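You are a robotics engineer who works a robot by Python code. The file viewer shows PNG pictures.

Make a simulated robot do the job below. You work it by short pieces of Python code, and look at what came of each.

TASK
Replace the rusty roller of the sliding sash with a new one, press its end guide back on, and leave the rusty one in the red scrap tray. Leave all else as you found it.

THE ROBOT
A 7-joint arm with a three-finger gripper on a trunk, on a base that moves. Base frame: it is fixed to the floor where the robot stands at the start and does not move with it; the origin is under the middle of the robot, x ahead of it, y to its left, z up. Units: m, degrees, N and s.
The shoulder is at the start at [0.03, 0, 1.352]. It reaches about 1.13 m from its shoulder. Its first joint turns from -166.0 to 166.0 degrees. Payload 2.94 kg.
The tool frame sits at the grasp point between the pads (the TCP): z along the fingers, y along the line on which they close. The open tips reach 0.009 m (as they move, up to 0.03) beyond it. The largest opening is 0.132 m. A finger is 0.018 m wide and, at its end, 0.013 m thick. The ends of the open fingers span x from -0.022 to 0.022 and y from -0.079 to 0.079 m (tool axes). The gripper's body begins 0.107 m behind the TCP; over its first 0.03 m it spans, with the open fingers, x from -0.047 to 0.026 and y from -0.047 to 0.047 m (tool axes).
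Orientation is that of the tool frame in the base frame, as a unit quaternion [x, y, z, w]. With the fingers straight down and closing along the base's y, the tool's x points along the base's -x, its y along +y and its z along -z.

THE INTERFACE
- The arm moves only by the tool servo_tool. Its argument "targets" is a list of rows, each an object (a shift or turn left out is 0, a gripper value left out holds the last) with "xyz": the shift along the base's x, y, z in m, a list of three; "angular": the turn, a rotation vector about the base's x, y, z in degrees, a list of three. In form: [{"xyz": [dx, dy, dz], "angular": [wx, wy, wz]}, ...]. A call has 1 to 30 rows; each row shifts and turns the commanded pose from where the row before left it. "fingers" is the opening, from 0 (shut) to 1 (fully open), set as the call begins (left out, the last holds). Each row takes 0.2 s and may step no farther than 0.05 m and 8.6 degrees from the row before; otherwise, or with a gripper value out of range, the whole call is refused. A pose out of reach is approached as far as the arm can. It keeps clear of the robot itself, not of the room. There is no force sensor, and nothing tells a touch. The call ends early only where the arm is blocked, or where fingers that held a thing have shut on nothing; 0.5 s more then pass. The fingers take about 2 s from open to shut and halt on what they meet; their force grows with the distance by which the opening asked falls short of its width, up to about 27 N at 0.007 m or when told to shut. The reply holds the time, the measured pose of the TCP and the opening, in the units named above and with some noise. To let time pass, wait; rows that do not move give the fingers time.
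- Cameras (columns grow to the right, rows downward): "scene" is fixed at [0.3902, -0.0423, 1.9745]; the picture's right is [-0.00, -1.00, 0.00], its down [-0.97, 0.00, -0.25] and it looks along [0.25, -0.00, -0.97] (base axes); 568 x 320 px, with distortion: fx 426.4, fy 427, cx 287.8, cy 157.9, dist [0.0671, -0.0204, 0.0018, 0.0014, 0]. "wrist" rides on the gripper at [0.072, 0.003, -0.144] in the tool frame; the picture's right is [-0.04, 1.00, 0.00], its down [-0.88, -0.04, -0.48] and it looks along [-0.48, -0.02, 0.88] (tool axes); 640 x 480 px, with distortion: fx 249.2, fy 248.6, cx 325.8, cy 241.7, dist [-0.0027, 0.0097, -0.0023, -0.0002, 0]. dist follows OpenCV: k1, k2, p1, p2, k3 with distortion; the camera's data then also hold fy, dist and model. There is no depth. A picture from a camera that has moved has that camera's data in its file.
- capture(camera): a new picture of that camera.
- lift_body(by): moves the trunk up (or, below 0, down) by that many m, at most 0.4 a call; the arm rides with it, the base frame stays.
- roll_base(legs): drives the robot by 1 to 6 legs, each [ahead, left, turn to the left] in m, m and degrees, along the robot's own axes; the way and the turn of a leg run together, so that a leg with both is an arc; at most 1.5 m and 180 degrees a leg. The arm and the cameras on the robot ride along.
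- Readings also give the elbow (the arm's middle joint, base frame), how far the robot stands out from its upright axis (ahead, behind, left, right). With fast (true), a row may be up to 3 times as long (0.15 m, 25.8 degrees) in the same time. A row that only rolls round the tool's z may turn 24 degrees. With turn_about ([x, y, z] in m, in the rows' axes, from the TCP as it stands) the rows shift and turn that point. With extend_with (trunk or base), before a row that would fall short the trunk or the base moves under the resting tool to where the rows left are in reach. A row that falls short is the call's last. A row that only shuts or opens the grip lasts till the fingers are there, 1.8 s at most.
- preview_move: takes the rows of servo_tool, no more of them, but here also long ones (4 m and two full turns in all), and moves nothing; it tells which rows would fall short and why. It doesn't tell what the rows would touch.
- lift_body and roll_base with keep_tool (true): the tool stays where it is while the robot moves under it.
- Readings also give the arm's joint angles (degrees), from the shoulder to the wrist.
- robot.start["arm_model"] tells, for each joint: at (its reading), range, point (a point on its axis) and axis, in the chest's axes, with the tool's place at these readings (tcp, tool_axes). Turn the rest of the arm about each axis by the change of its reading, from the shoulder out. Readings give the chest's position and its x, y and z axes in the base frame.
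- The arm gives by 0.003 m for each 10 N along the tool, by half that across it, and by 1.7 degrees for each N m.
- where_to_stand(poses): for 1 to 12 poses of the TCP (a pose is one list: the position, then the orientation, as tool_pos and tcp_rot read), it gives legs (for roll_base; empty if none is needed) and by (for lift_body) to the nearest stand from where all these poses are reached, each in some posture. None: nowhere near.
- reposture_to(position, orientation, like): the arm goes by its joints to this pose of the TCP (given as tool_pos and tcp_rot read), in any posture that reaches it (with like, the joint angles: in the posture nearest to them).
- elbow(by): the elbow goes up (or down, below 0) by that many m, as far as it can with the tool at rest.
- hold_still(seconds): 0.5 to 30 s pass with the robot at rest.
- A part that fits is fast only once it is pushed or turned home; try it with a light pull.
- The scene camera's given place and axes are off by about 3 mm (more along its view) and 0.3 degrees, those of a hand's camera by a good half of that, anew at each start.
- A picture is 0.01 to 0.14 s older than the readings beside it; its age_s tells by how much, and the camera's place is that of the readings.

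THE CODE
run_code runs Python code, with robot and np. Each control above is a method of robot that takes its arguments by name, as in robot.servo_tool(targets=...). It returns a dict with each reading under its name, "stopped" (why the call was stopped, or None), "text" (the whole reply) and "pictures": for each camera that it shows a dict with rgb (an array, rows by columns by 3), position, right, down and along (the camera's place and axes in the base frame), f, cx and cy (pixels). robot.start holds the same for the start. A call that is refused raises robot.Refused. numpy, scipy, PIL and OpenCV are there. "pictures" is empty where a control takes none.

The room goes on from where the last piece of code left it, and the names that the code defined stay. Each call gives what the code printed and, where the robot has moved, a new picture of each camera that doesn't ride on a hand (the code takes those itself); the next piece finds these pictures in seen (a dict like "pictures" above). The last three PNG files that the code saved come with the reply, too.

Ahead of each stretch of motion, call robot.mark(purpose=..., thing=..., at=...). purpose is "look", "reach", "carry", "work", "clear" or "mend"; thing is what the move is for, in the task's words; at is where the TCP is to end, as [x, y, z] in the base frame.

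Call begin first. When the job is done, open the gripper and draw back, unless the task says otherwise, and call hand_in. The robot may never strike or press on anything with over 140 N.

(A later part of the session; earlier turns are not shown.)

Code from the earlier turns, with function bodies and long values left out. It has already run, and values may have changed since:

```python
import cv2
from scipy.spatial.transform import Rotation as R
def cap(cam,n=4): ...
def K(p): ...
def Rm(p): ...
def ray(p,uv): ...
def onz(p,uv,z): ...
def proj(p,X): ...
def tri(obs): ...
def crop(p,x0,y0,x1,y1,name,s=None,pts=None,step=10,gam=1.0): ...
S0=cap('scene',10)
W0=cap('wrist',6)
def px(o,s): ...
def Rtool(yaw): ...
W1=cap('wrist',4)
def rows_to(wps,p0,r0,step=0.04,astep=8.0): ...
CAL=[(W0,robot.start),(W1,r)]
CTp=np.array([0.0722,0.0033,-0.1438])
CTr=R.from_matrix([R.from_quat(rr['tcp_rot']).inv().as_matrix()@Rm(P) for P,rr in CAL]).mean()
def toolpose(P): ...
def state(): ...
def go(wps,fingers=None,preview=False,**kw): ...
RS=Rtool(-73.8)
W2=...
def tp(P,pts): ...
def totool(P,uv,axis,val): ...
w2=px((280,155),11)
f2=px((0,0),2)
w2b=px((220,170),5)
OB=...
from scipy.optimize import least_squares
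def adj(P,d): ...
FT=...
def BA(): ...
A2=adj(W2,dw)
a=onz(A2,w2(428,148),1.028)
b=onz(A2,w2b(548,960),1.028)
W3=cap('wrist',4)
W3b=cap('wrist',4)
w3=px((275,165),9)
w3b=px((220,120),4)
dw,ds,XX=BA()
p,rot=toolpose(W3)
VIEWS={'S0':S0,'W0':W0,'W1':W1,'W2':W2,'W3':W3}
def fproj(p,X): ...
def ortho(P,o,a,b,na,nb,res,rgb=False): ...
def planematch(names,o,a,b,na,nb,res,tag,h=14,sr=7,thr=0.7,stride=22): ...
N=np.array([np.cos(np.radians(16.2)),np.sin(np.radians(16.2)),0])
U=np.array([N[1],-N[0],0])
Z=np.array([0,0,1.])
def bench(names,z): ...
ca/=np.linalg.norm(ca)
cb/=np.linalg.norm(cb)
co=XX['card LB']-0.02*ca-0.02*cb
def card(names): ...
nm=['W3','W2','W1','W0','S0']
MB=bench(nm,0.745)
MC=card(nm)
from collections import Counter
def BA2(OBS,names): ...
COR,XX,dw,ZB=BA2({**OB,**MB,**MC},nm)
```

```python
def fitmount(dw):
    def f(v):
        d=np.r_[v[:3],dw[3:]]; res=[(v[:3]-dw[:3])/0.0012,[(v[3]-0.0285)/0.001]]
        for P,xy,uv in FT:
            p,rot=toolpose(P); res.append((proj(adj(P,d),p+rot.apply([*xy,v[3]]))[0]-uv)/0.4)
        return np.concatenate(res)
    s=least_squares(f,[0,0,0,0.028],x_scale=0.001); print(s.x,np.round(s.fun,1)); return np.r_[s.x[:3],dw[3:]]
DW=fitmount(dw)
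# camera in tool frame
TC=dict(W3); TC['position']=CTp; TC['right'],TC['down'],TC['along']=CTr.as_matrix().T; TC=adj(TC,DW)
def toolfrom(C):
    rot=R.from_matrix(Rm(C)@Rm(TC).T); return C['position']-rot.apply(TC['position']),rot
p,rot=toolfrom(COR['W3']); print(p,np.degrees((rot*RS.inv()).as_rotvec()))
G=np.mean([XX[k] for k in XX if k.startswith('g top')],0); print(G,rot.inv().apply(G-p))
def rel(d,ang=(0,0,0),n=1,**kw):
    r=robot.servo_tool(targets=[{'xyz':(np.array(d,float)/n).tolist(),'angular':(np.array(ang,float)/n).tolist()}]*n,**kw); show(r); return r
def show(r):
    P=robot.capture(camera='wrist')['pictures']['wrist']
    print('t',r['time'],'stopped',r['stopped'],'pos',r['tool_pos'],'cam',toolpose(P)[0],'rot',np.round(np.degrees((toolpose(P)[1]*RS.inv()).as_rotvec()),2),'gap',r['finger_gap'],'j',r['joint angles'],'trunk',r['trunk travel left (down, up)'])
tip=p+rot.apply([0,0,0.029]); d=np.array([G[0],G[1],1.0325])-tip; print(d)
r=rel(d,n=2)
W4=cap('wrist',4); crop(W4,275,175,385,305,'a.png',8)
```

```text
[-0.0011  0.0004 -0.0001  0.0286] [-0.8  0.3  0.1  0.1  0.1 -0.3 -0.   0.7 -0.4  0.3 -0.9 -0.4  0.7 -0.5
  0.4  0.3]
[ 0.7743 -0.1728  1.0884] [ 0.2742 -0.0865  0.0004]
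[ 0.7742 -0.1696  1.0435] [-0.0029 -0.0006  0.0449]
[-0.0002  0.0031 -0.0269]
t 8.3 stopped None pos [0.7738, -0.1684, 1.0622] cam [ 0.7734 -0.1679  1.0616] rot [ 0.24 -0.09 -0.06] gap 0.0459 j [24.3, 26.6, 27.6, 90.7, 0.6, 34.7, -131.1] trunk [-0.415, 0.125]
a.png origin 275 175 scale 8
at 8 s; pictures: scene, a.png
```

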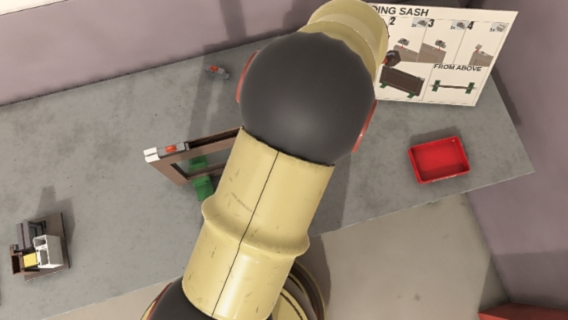

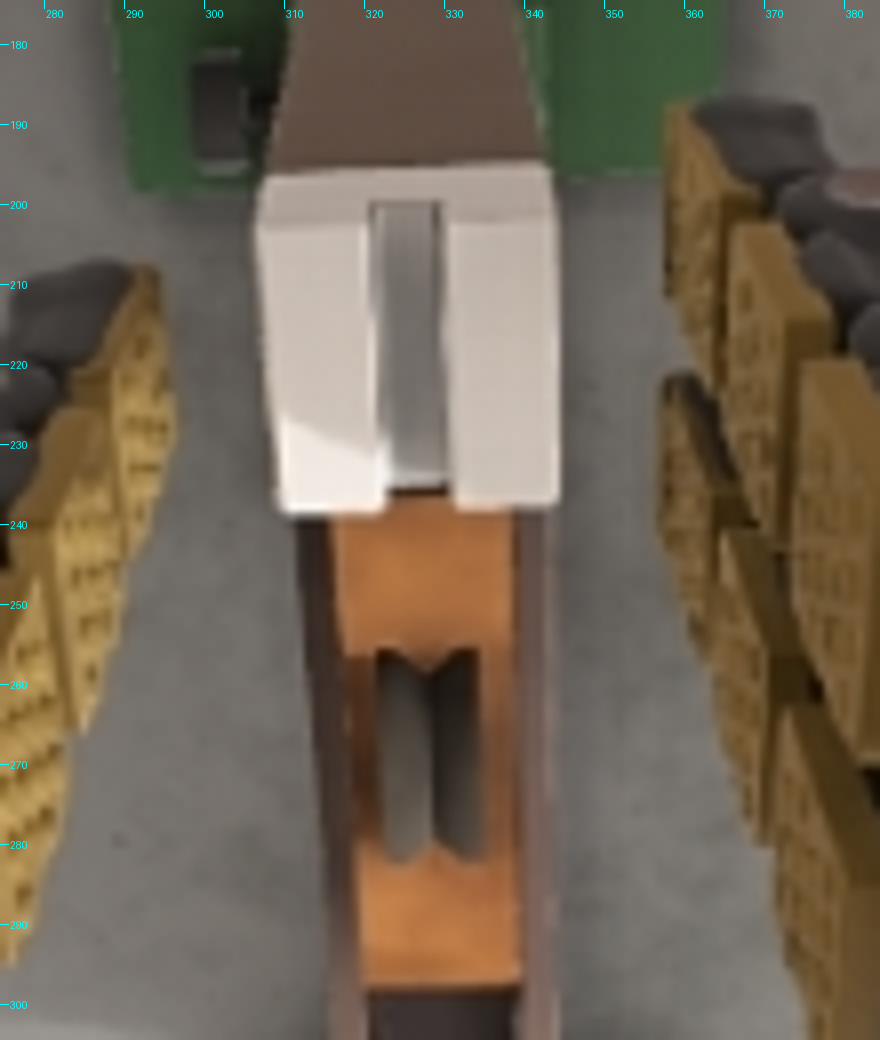

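```python
w4=px((275,175),8)
pts=[onz(TC,w4(*q),0.018) for q in [(255,228),(559,216),(561,505),(277,516)]]
print(np.array(pts),np.mean(pts,0))
r=rel([0,0,0],fingers=0.0)
W5=cap('wrist',4); crop(W5,275,175,385,305,'a.png',8); crop(W5,220,120,440,380,'b.png',4)
```

```text
[[ 0.0156 -0.013   0.018 ]
 [ 0.0155  0.0129  0.018 ]
 [-0.0121  0.0129  0.018 ]
 [-0.0121 -0.0132  0.018 ]] [ 0.0017 -0.0001  0.018 ]
t 9.2 stopped None pos [0.775, -0.1689, 1.0622] cam [ 0.7737 -0.1701  1.0613] rot [-0.13  0.05  0.14] gap 0.026 j [24.2, 26.9, 27.6, 90.4, 0.1, 34.8, -130.7] trunk [-0.415, 0.125]
a.png origin 275 175 scale 8
b.png origin 220 120 scale 4
at 9 s; pictures: scene, a.png, b.png
```

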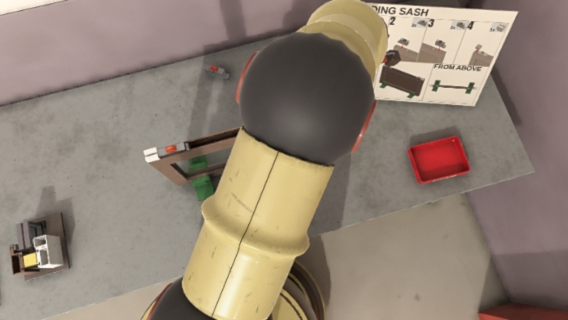

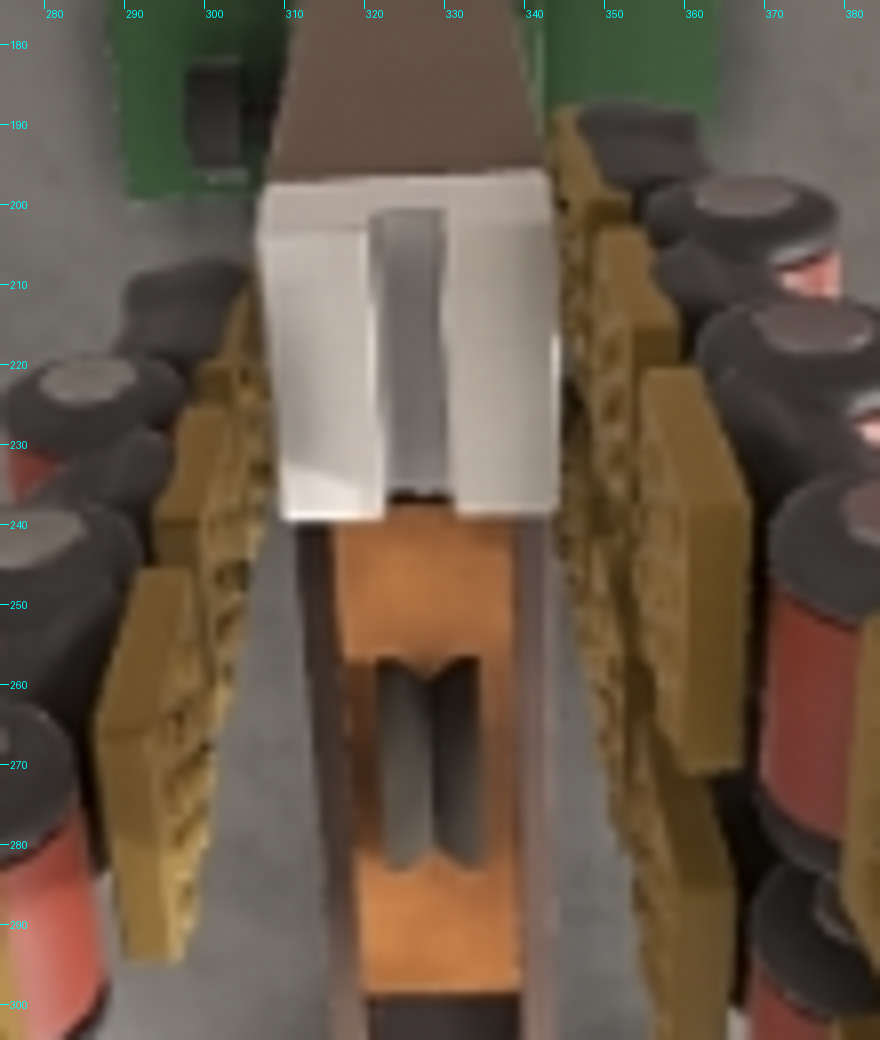

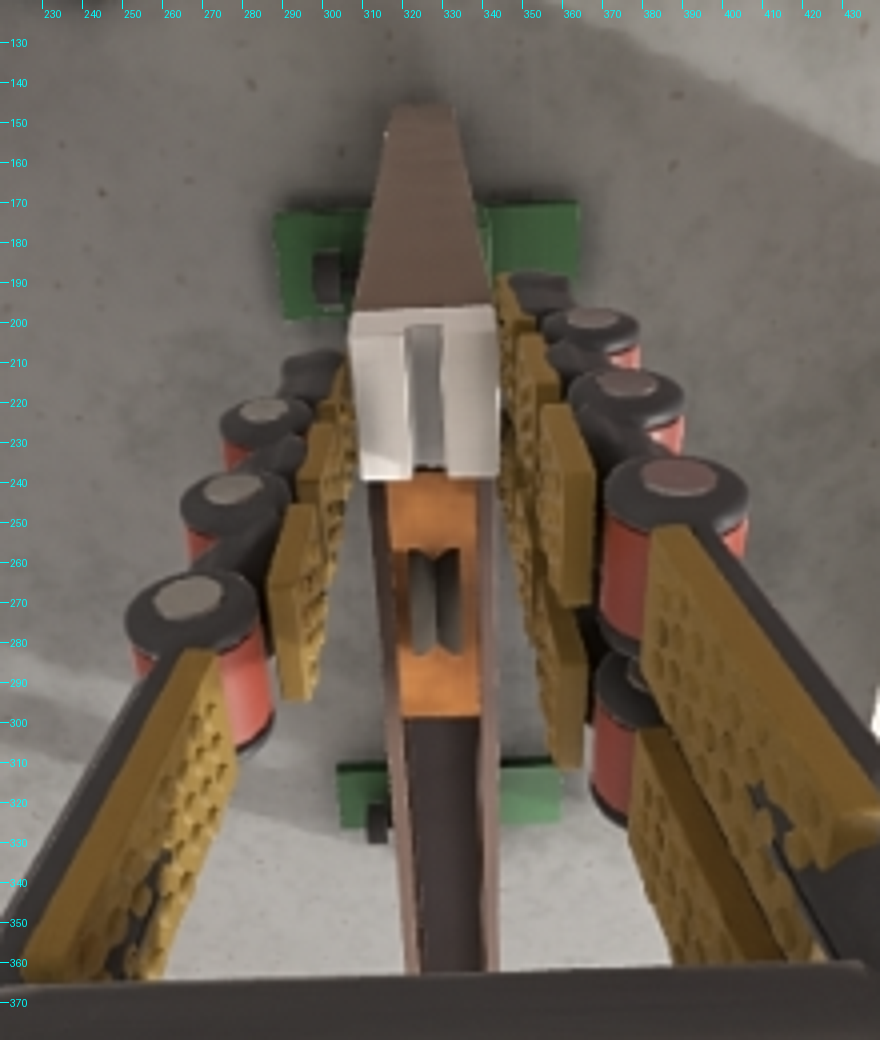

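```python
CMD=np.array([0.7742,-0.1693,1.0615]); CMDR=RS; GUIDE_TCP=CMD.copy()
def mv(wps,preview=False,**kw):
    global CMD,CMDR
    rows=rows_to(wps,CMD,CMDR)
    if preview: 
        t=robot.preview_move(targets=rows)['text']; print(len(rows),t); return t
    r=robot.servo_tool(targets=rows,**kw)
    CMD=np.array(wps[-1][0],float)
    for w in wps:
        if w[1] is not None: CMDR=w[1]
    print(len(rows),'rows; cmd',CMD); show(r)
    if r['stopped']: print(r['text'])
    return r
robot.mark(purpose='work',thing='end guide',at=(CMD+0.05*Z).tolist())
r=mv([(CMD+0.018*Z,None,0.0046),(CMD+0.05*Z,None,0.011)])
W6=cap('wrist',4); crop(W6,275,160,385,290,'a.png',8); crop(W6,0,0,640,480,'w.png',2,step=50)
```

```text
7 rows; cmd [ 0.7742 -0.1693  1.1115]
t 11.0 stopped None pos [0.7757, -0.1691, 1.1103] cam [ 0.7757 -0.1698  1.1091] rot [-0.05 -0.02  0.1 ] gap 0.026 j [24.1, 23.1, 25.8, 91.5, 0.1, 39.3, -130.6] trunk [-0.415, 0.125]
a.png origin 275 160 scale 8
w.png origin 0 0 scale 2
at 11 s; pictures: scene, a.png, w.png
```

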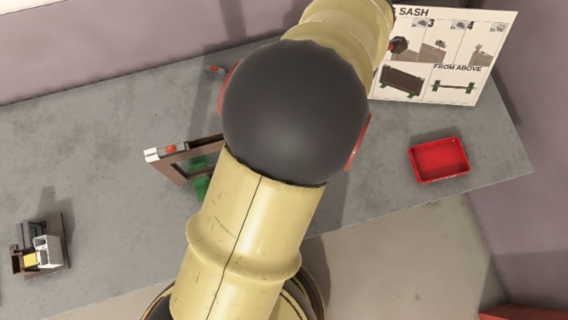

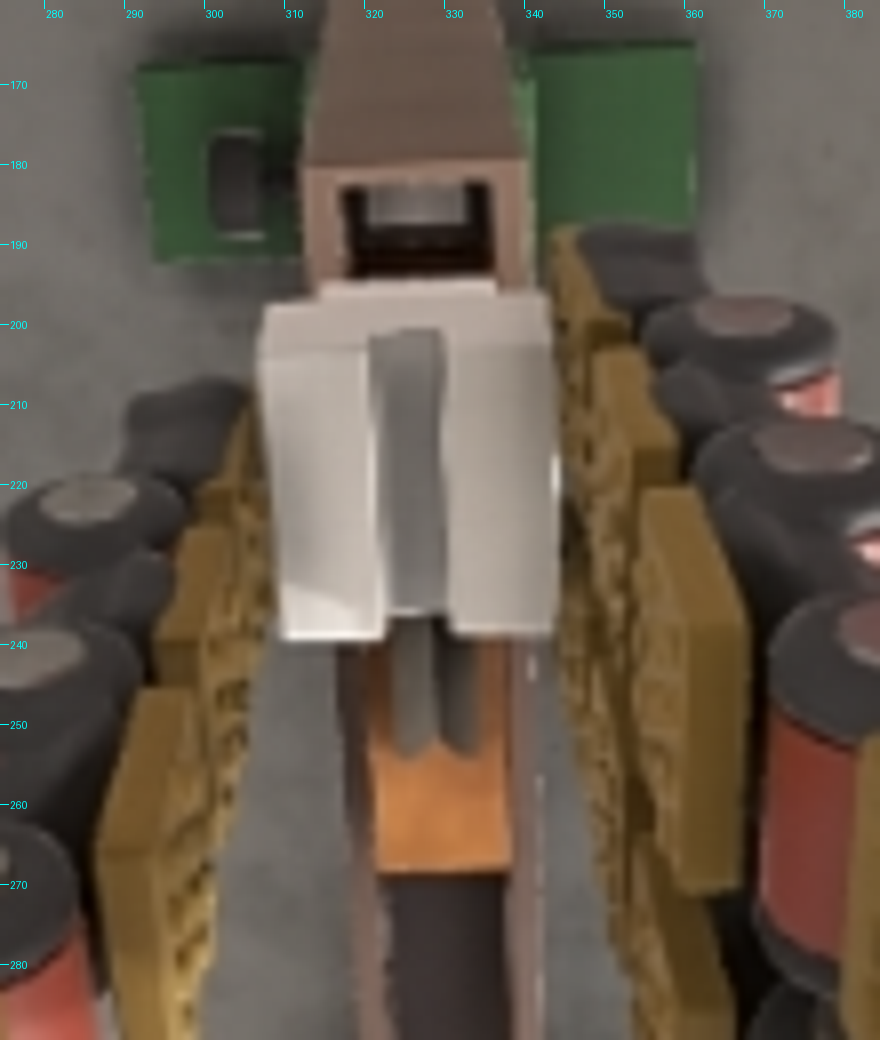

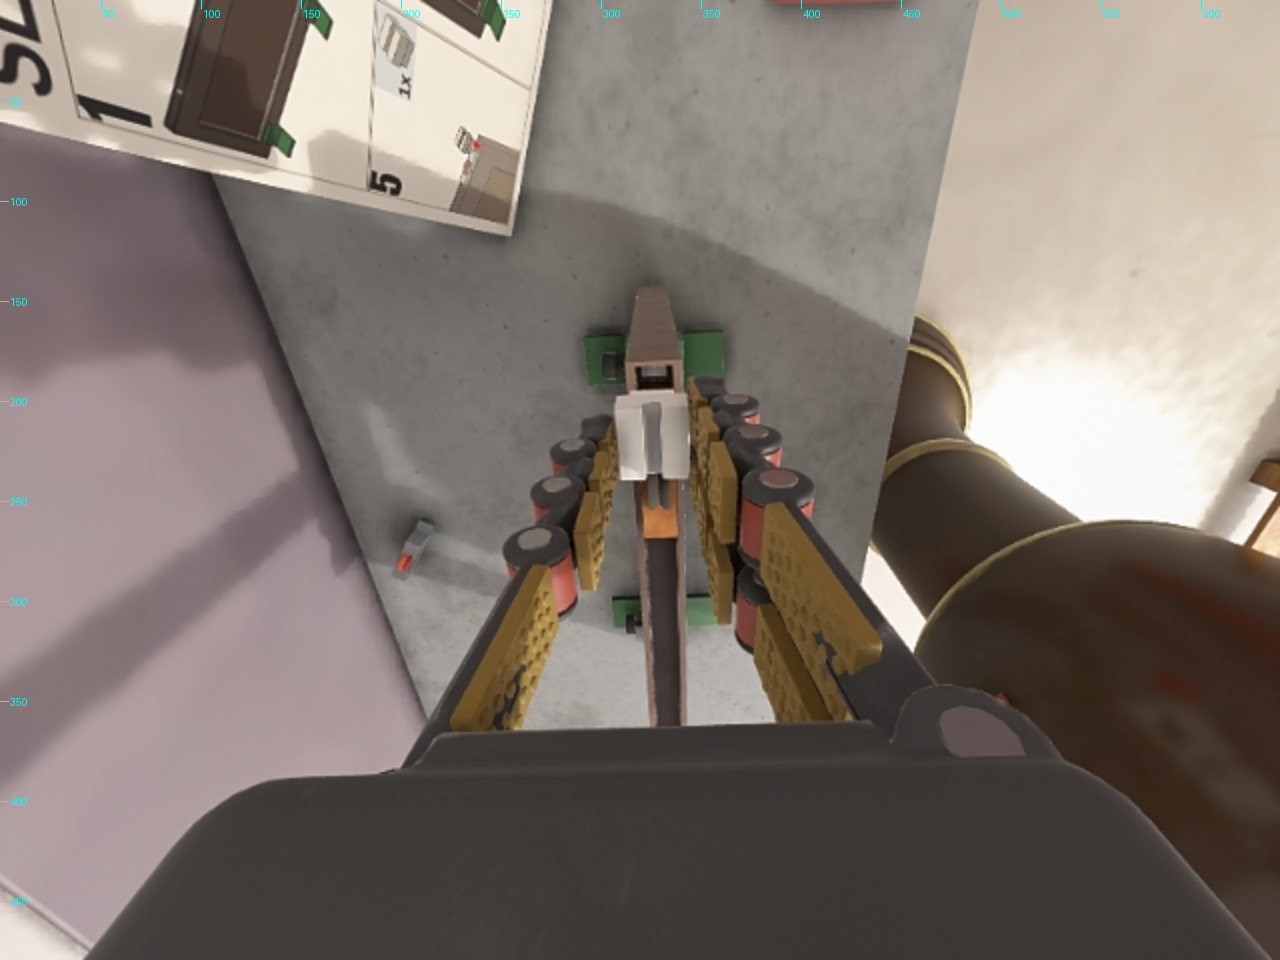

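```python
def UN(u,n,z): return u*U+n*N+z*Z
def bez(P,n,r0=None,r1=None):
    P=[np.array(p,float) for p in P]; from math import comb
    ts=np.linspace(0,1,400); m=len(P)-1
    C=sum(comb(m,i)*((1-ts)**(m-i)*ts**i)[:,None]*P[i] for i in range(m+1))
    s=np.r_[0,np.cumsum(np.linalg.norm(np.diff(C,axis=0),axis=1))]
    if n is None: n=int(np.ceil(s[-1]/0.042))
    out=[]
    for k in range(1,n+1):
        q=np.array([np.interp(s[-1]*k/n,s,C[:,a]) for a in range(3)])
        rr=None if r1 is None else R.from_rotvec((r1*r0.inv()).as_rotvec()*k/n)*r0
        out.append((q,rr,0.05))
    return out
VIEWS.update(W4=W4,W5=W5,W6=W6)
PARK=UN(0.50,0.60,0.81)
robot.mark(purpose='carry',thing='end guide',at=(PARK-0.024*Z).tolist())
r=mv(bez([CMD,UN(0.50,0.61,1.125),UN(0.50,0.60,1.08),PARK],None))
W7=cap('wrist',4); S7=cap('scene',6); crop(W7,260,140,400,280,'a.png',7); crop(W7,0,0,640,480,'w.png',2,step=50)
uv=proj(COR['S0'],[PARK-0.018*Z,PARK-0.032*Z,PARK-0.048*Z]); print(uv); u,v=uv[1].astype(int); crop(S7,u-30,v-25,u+30,v+25,'b.png',18,pts=uv)
```

```text
10 rows; cmd [ 0.7157 -0.3128  0.81  ]
t 13.5 stopped None pos [0.7177, -0.3103, 0.8097] cam [ 0.717  -0.3098  0.808 ] rot [0.03 0.   0.02] gap 0.026 j [38.7, 55.4, 31.7, 70.8, 0.2, 21.8, -145.3] trunk [-0.415, 0.125]
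a.png origin 260 140 scale 7
w.png origin 0 0 scale 2
[[381.468  153.5737]
 [380.4252 154.8522]
 [379.2615 156.2793]]
b.png origin 350 129 scale 18
at 13 s; pictures: scene, a.png, w.png, b.png
```

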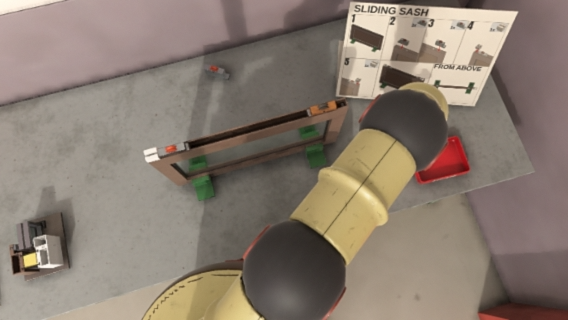

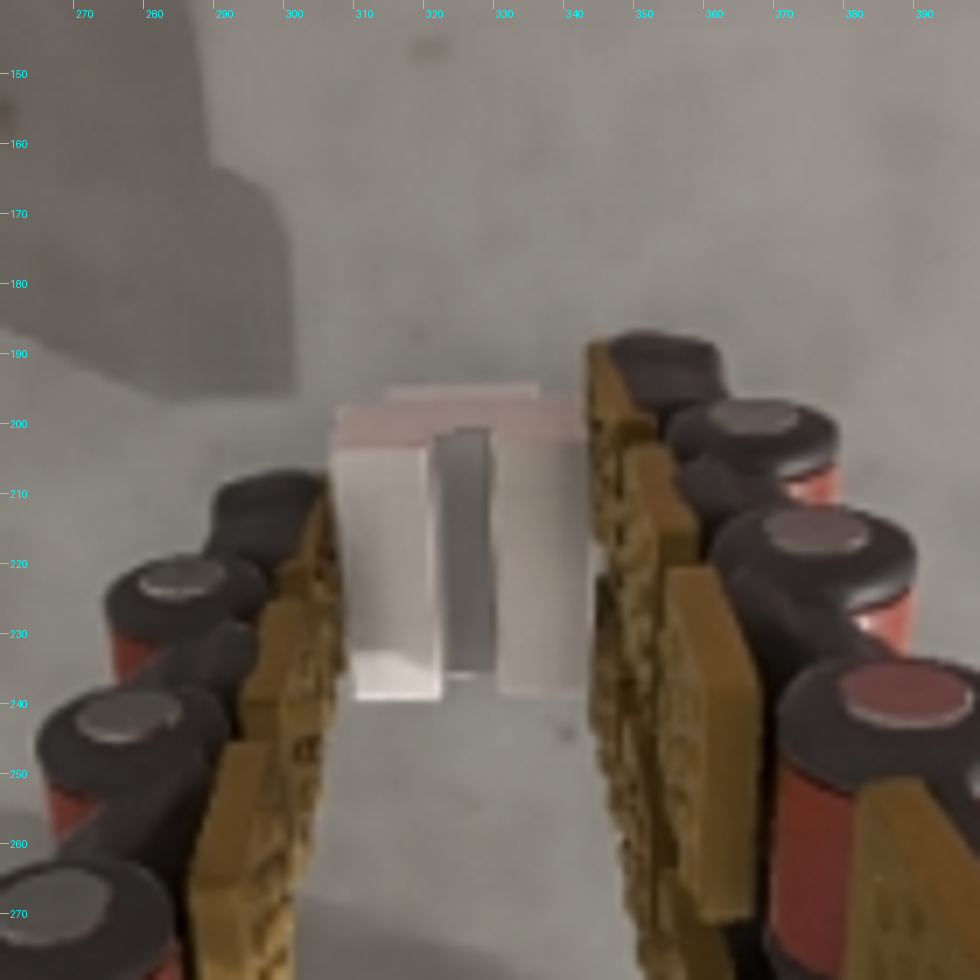

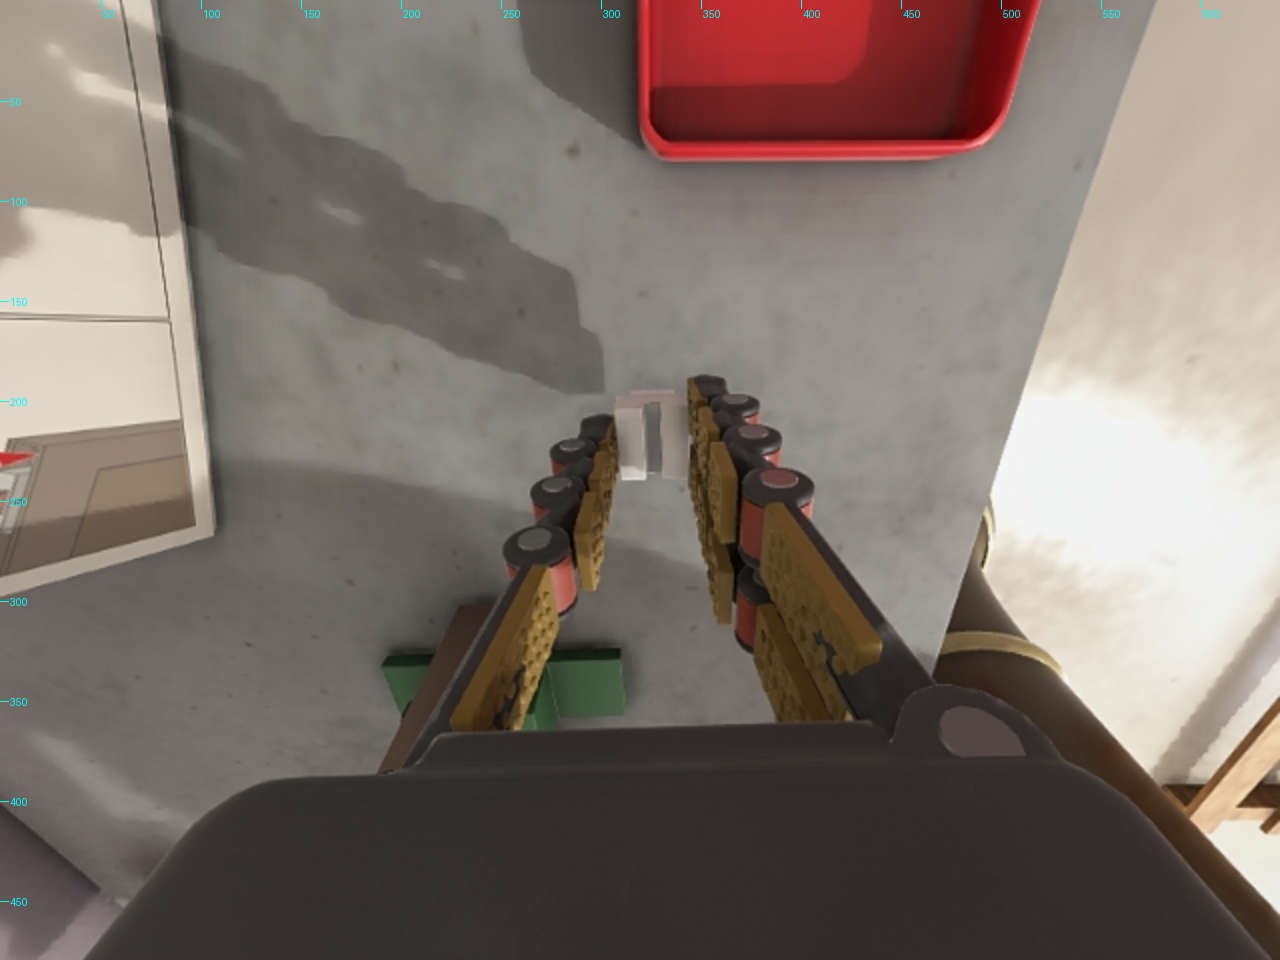

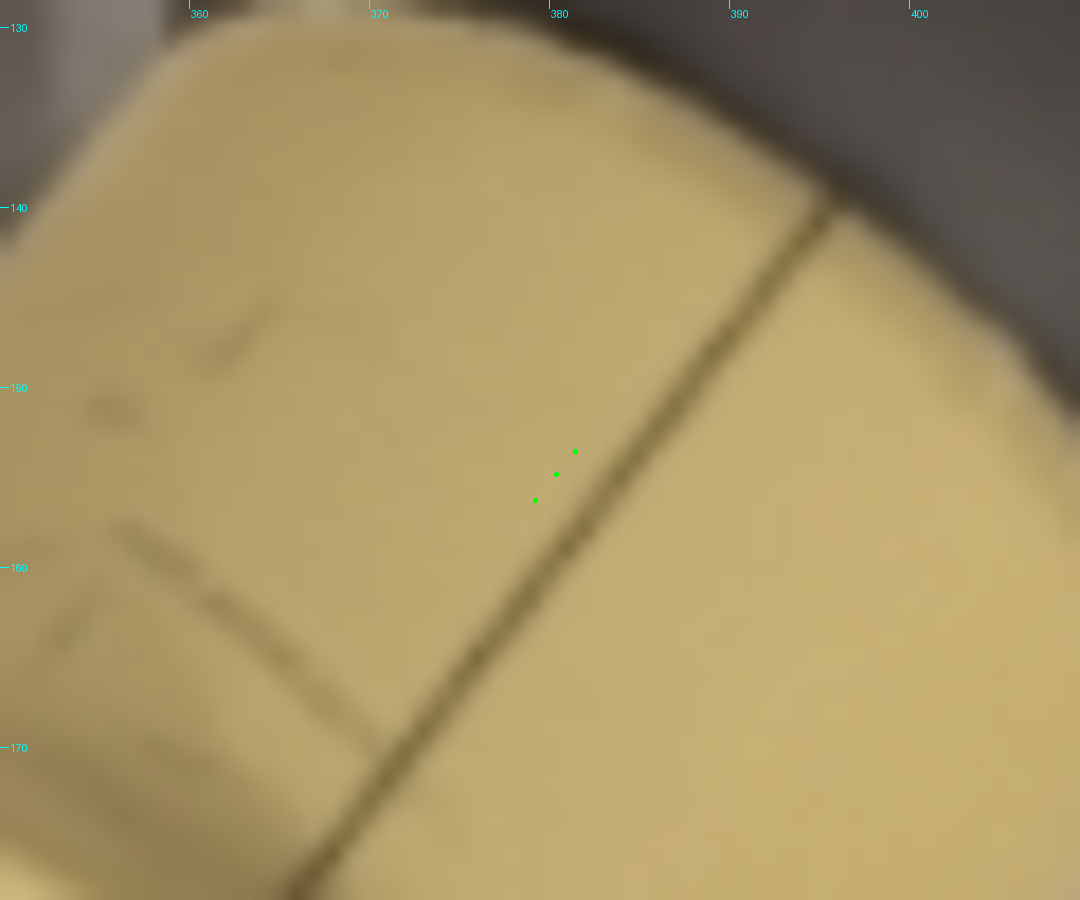

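```python
VIEWS['W7']=W7
for k,v in VIEWS.items():
    v['name']=k
    if k not in COR: COR[k]=adj(v,dw)
nm=['W7','W6','W4','W3','W2','W1','W0','S0']
def bench(names,z): return planematch(names,0.44*N-0.4*U+z*Z,U,N,860,410,0.0015,'_b',stride=28)
MB=bench(nm,0.7385); MC=card(nm)
for k,q in zip(['g top far out','g top near out','g top near in','g top far in','g bot near out','g bot far out','rusty blunt far','rusty blunt near'],[(255,228),(559,216),(561,505),(277,516),(551,162),(264,175),(362,989),(521,985)]): OB[k].append((W4,w4(*q)))
OB['speck'].append((W7,f2(573,151))); OB['card LB'].append((W7,f2(215,536)))
COR,XX,dw,ZB=BA2({**OB,**MB,**MC},nm)
for k in XX:
    if k[0] in 'grn': print(k,XX[k],XX[k]@U,XX[k]@N)
p,rot=toolfrom(COR['W7']); print('tcp',p, toolfrom(COR['W4'])[0])
w7=px((260,140),7)
for q in [(298,398),(165,400),(290,240)]: print(rot.inv().apply(onz(COR['W7'],w7(*q),ZB)-p))
# light slope from window opening shadow
sh=onz(COR['S0'],px((0,0),4)(880,283),ZB); print(sh@N, (sh@N-0.683)/(0.974-ZB))
crop(S7,295,85,365,135,'a.png',20)
```

```text
median res 0.21247742792458216 mount [-0.0004 -0.0002 -0.0003  0.0041  0.0032  0.002 ] bench 0.7385507201715567
W7 [ 0.0001 -0.001  -0.0009  0.0004  0.0003  0.0004]
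W6 [-0.      0.0013  0.0004 -0.0005 -0.0005  0.0007]
W4 [-0.0007  0.0001 -0.      0.0009  0.0001 -0.0013]
W3 [-0.0003 -0.0008  0.0009 -0.0002  0.0007 -0.0004]
W2 [ 0.001   0.0009 -0.0009 -0.0007  0.0001 -0.0001]
W1 [-0.0001 -0.0003  0.0003  0.0002  0.0004  0.0016]
W0 [-0.0001 -0.0002  0.0002  0.0005 -0.0006 -0.0006]
S0 [-0.0004 -0.0031  0.0039  0.0016  0.0024  0.0005]
g top far out [ 0.7904 -0.1802  1.0443] 0.39356679840478903 0.7087848398637786
g top far in [ 0.7828 -0.1526  1.0427] 0.3649738372418625 0.709114367164743
g bot near in [ 0.757  -0.1605  1.0306] 0.3652992001145798 0.6821886718004013
g bot near out [ 0.7656 -0.1875  1.0299] 0.39361134122273184 0.6828914592231986
new top tail far [0.9903 0.1496 0.7764] 0.13264332940004933 0.9926792194718763
new top tail near [0.9732 0.1543 0.7758] 0.12338359568838352 0.9776397636314762
new tail far [0.985  0.1361 0.7511] 0.1441147899109822 0.9838339806701861
rusty blunt far [ 0.7617 -0.0956  1.0383] 0.3042653126333129 0.7047806712673675
g top near out [ 0.7656 -0.1873  1.0441] 0.3934757268215322 0.6829311224595773
g top near in [ 0.7575 -0.1599  1.0421] 0.36484491748966225 0.68277262899335
g bot far out [ 0.7904 -0.1806  1.0311] 0.3939212318512898 0.708588638776447
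rusty blunt near [ 0.7446 -0.0998  1.0376] 0.30361627138175185 0.6872135537206109
tcp [ 0.7166 -0.3119  0.8083] [ 0.7735 -0.1686  1.0614]
[ 0.0039 -0.0211  0.0697]
[ 0.0044 -0.038   0.0697]
[ 0.0237 -0.0204  0.0697]
1.0098119331140016 1.3880353906885097
a.png origin 295 85 scale 20
at 13 s; pictures: a.png
```

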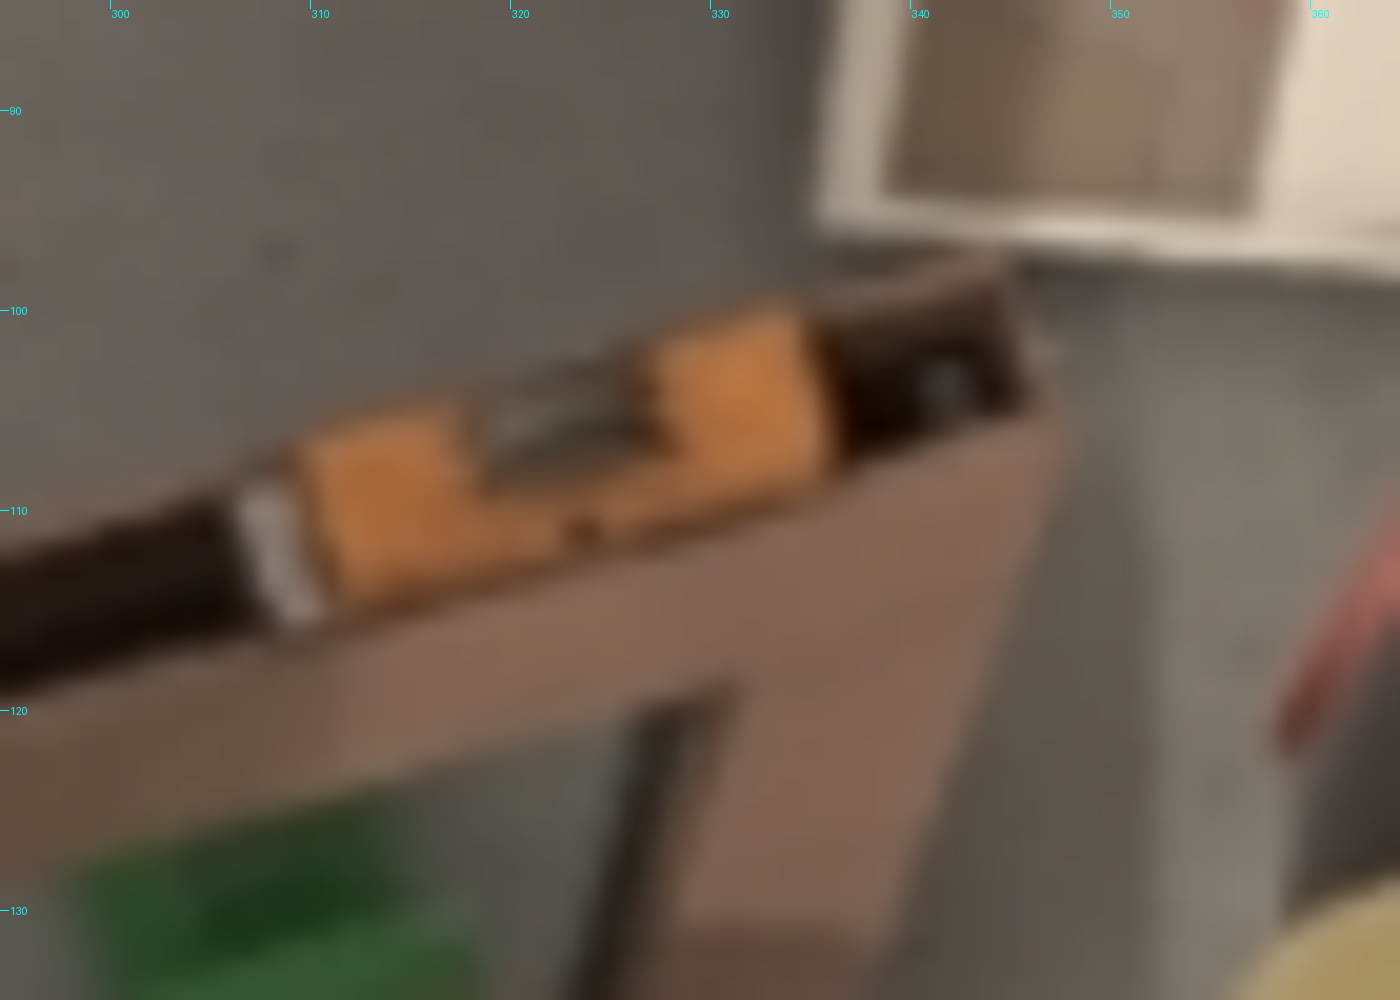

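```python
r=mv([(CMD-0.0228*Z,None,0.008)])
W8=cap('wrist',4); crop(W8,260,140,400,280,'a.png',7)
```

```text
3 rows; cmd [ 0.7157 -0.3128  0.7872]
t 14.4 stopped None pos [0.7163, -0.3113, 0.7871] cam [ 0.716  -0.3099  0.7868] rot [-0.03 -0.03  0.14] gap 0.026 j [38.7, 58.2, 31.6, 68.6, 0.2, 21.2, -145.3] trunk [-0.415, 0.125]
a.png origin 260 140 scale 7
at 14 s; pictures: scene, a.png
```

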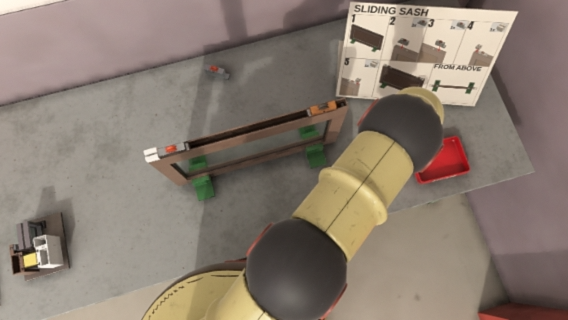

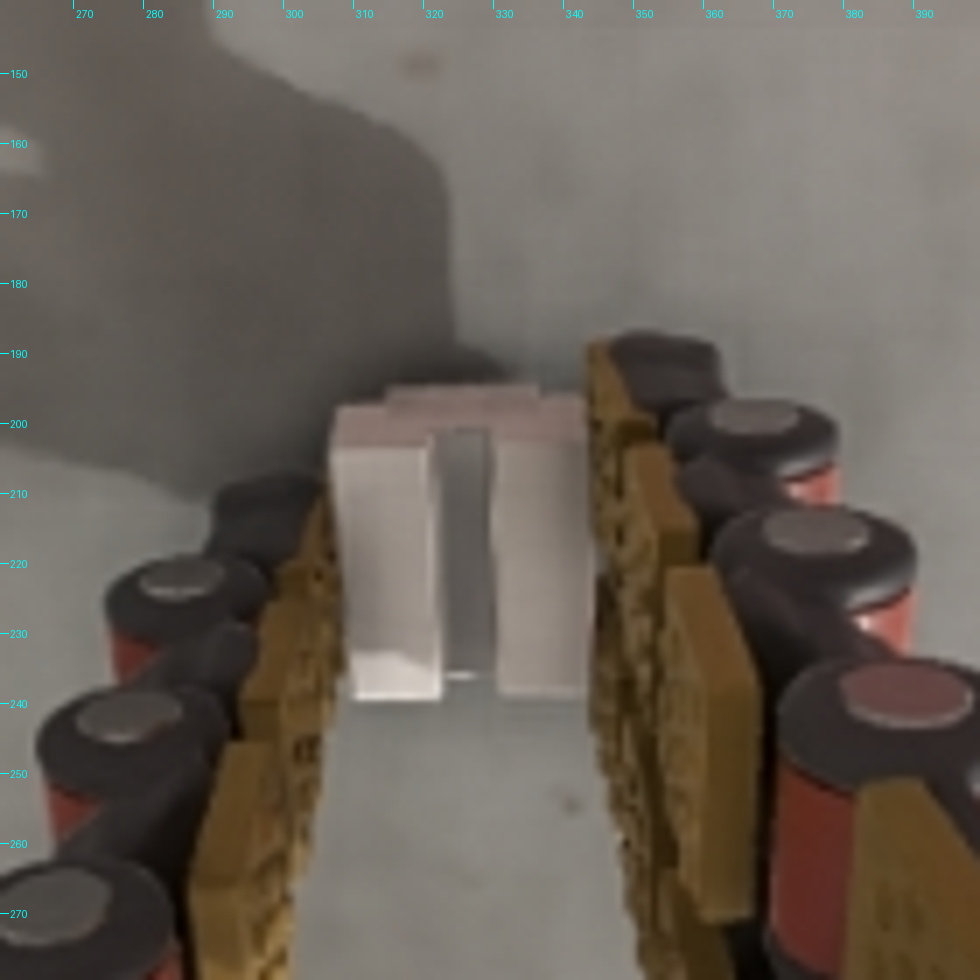

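```python
PARK=CMD.copy()
robot.mark(purpose='clear',thing='end guide',at=(PARK+0.04*Z).tolist())
r=rel([0,0,0],fingers=0.33)
W9=cap('wrist',4); crop(W9,260,140,400,280,'a.png',7)
```

```text
t 15.3 stopped None pos [0.7167, -0.3114, 0.786] cam [ 0.7159 -0.3093  0.7854] rot [ 0.04 -0.03  0.07] gap 0.0433 j [38.7, 58.3, 31.6, 68.6, 0.2, 21.2, -145.3] trunk [-0.415, 0.125]
a.png origin 260 140 scale 7
at 15 s; pictures: scene, a.png
```

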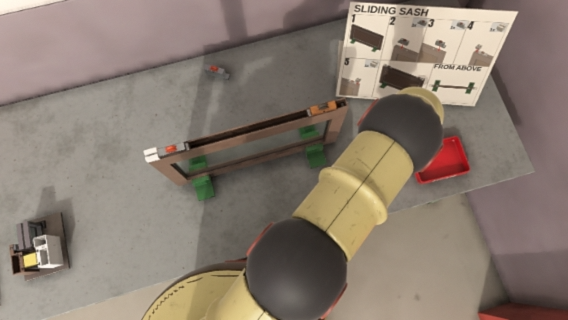

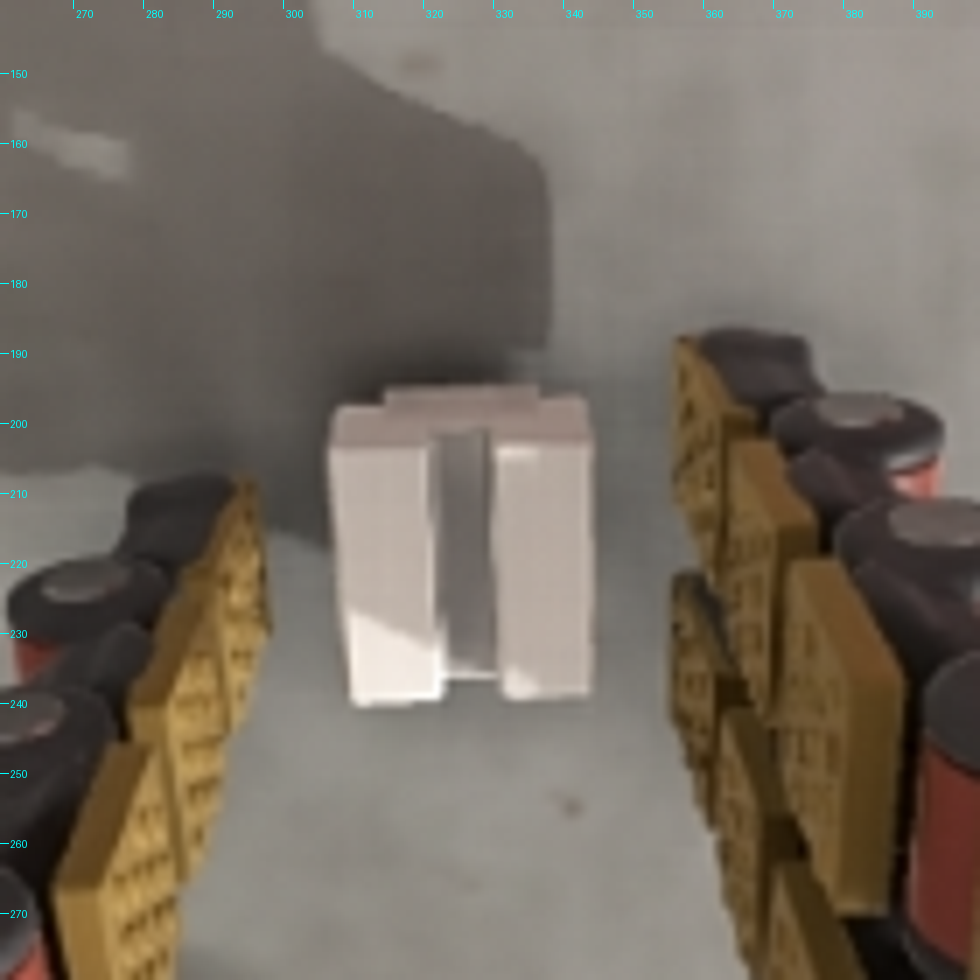

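```python
wp=bez([CMD,UN(0.50,0.60,1.12),UN(0.43,0.64,1.17),UN(0.334,0.6955,1.084)],None)
print(np.array([[w[0]@U,w[0]@N,w[0][2]] for w in wp]))
assert all(w[0][2]>1.08 for w in wp if w[0]@U<0.43)
robot.mark(purpose='reach',thing='rusty roller',at=UN(0.334,0.696,1.06).tolist())
r=mv(wp)
W10=cap('wrist',4); crop(W10,270,130,385,265,'a.png',8,gam=0.7)
```

```text
[[0.4997 0.6002 0.8264]
 [0.4985 0.6008 0.8656]
 [0.4964 0.602  0.9047]
 [0.4931 0.6039 0.9438]
 [0.4881 0.6068 0.9825]
 [0.4808 0.611  1.0208]
 [0.47   0.6172 1.058 ]
 [0.4534 0.6267 1.0921]
 [0.4272 0.6418 1.1164]
 [0.3938 0.661  1.1196]
 [0.3622 0.6792 1.1057]
 [0.334  0.6955 1.084 ]]
12 rows; cmd [ 0.7611 -0.1267  1.084 ]
t 18.3 stopped None pos [0.764, -0.125, 1.0835] cam [ 0.7628 -0.1251  1.0833] rot [-0.04  0.08  0.16] gap 0.0433 j [20.5, 21.0, 30.1, 93.7, -0.1, 34.9, -126.9] trunk [-0.415, 0.125]
a.png origin 270 130 scale 8
at 18 s; pictures: scene, a.png
```

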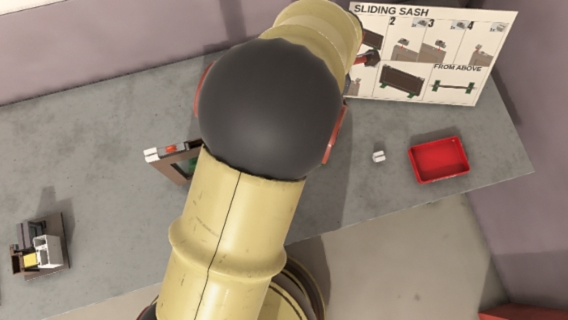

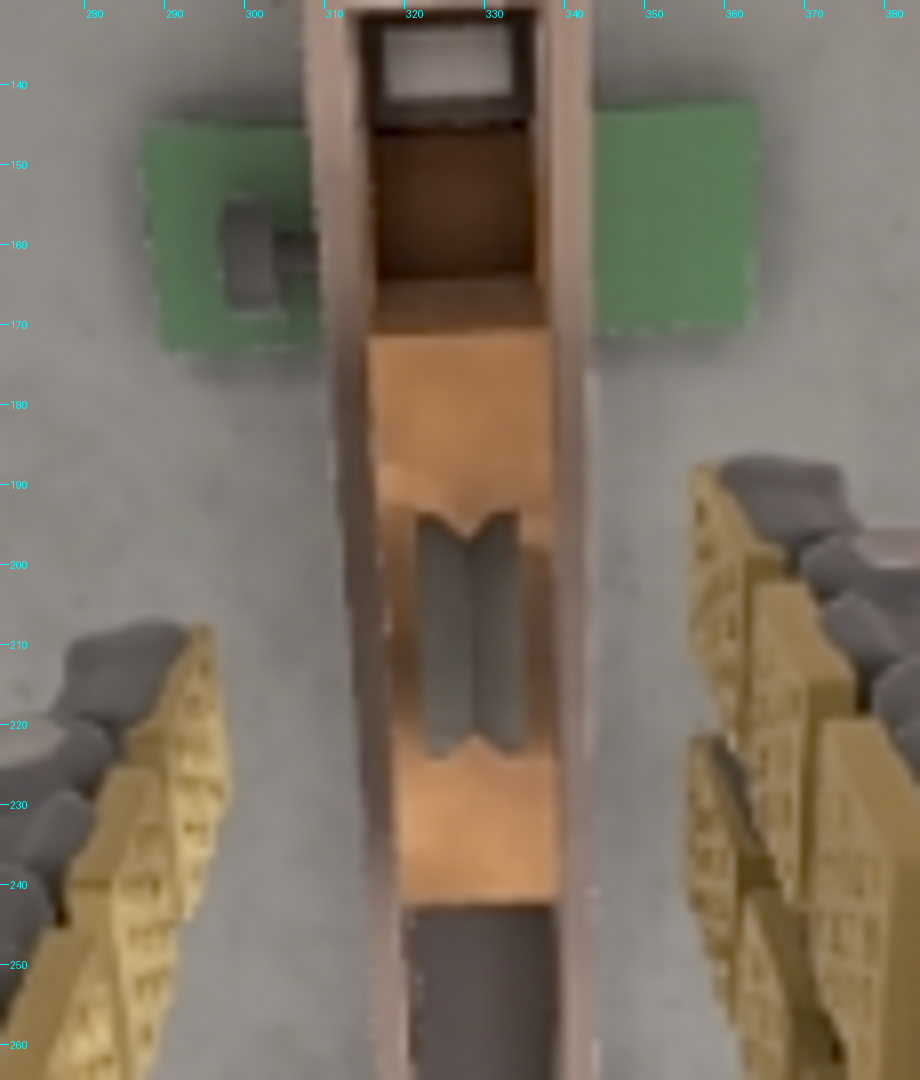

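```python
def addview(**kw):
    for k,v in kw.items(): VIEWS[k]=v; v['name']=k; COR[k]=adj(v,dw)
addview(W10=W10)
w10=px((270,130),8); w6=px((275,160),8)
OB['rusty blunt far']+=[(W10,w10(402,909)),(W6,w6(375,875))]; OB['rusty blunt near']+=[(W10,w10(557,902)),(W6,w6(511,869))]
OB['g bot near out'].append((W6,w6(527,156)));OB['g bot far out'].append((W6,w6(303,165)))
nm=['W10','W7','W6','W4','W3','W2','W1','W0','S0']
MB=bench(nm,0.7385); MC=card(nm)
C2,XX,dw,ZB=BA2({**OB,**MB,**MC},nm); COR.update(C2)
for k in XX:
    if k[0] in 'gra': print(k,np.array([XX[k]@U,XX[k]@N,XX[k][2]]))
p,rot=toolfrom(COR['W10']); print('tcp',p,np.degrees((rot*RS.inv()).as_rotvec()))
pts=np.array([onz(COR['W10'],w10(*q),1.038) for q in [(367,337),(553,327),(557,902),(402,909)]])
print(np.c_[pts@U,pts@N]); print(rot.inv().apply(pts-p))
RC=pts.mean(0)
for q in [(372,130),(530,121),(380,280),(533,271),(388,101),(513,95)]:
    x=onz(COR['W10'],w10(*q),1.013); print(q,x@U,x@N)
crop(W10,290,110,365,190,'a.png',13,gam=0.6)
```

```text
median res 0.22466511578471682 mount [-0.0005 -0.0002 -0.0003  0.004   0.0033  0.0022] bench 0.738850698663226
W10 [-0.0003  0.0002  0.0005  0.001  -0.001   0.0015]
W7 [ 0.0002 -0.0009 -0.001  -0.0001  0.0003  0.0001]
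W6 [-0.      0.0012  0.0002 -0.0009 -0.0002  0.0004]
W4 [-0.0007  0.     -0.0001  0.0008  0.0004 -0.0014]
W3 [-0.0003 -0.0008  0.0008 -0.0003  0.0009 -0.0006]
W2 [ 0.0011  0.0009 -0.001  -0.0008  0.0002 -0.0003]
W1 [-0.0001 -0.0005  0.0002  0.0002  0.0005  0.0013]
W0 [-0.0001 -0.0001  0.0002  0.0007 -0.0005 -0.0009]
S0 [-0.0001 -0.0032  0.004   0.0016  0.0022  0.0004]
g top far out [0.3935 0.7088 1.0443]
g top far in [0.3649 0.7091 1.0427]
g bot near in [0.3653 0.6821 1.0307]
g bot near out [0.3936 0.683  1.0297]
axle [0.3347 0.688  1.0312]
rusty blunt far [0.3037 0.7048 1.0381]
g top near out [0.3934 0.683  1.044 ]
g top near in [0.3648 0.6828 1.0421]
g bot far out [0.3945 0.7085 1.0329]
rusty blunt near [0.3021 0.6872 1.0359]
tcp [ 0.7627 -0.1254  1.0827] [-0.1087  0.0876  0.0141]
[[0.3638 0.7042]
 [0.3639 0.6868]
 [0.303  0.6875]
 [0.3029 0.7042]]
[[ 0.0305 -0.0068  0.0447]
 [ 0.0306  0.0105  0.0448]
 [-0.0303  0.0099  0.0447]
 [-0.0304 -0.0068  0.0447]]
(372, 130) 0.3788031334857604 0.7035372259054337
(530, 121) 0.3789752649467497 0.6876153224852531
(380, 280) 0.36410434618323845 0.7035999724911655
(533, 271) 0.36432982052606305 0.6876449009725039
(388, 101) 0.3814562360122094 0.7017715653682394
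(513, 95) 0.3814838282915497 0.689256740511874
a.png origin 290 110 scale 13
at 18 s; pictures: a.png
```

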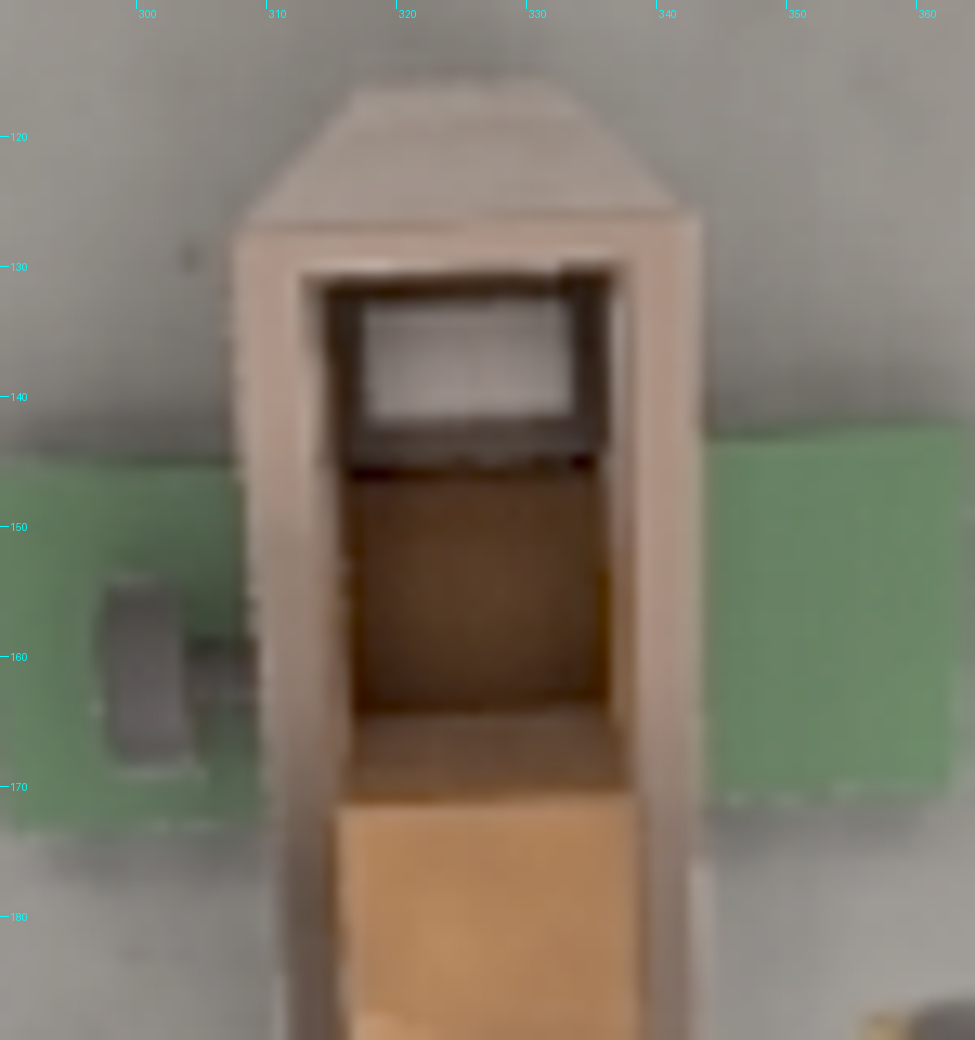

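```python
r=mv([(CMD-0.0218*Z-0.0015*N,None,0.011)])
W11=cap('wrist',4); crop(W11,270,120,385,275,'a.png',7,gam=0.7)
r=rel([0,0,0],fingers=0.0)
W12=cap('wrist',4); crop(W12,270,120,385,275,'b.png',7,gam=0.7)
```

```text
2 rows; cmd [ 0.7596 -0.1271  1.0622]
t 19.1 stopped None pos [0.7617, -0.1261, 1.0614] cam [ 0.7634 -0.1262  1.0617] rot [-0.03  0.08  0.02] gap 0.0433 j [20.7, 22.6, 31.1, 93.2, 0.1, 32.9, -127.2] trunk [-0.415, 0.125]
a.png origin 270 120 scale 7
t 20.3 stopped None pos [0.7618, -0.1258, 1.0618] cam [ 0.7624 -0.1254  1.0614] rot [ 0.03 -0.18 -0.09] gap 0.0168 j [20.7, 22.5, 31.2, 93.3, 0.4, 32.6, -127.5] trunk [-0.415, 0.125]
b.png origin 270 120 scale 7
at 20 s; pictures: scene, a.png, b.png
```

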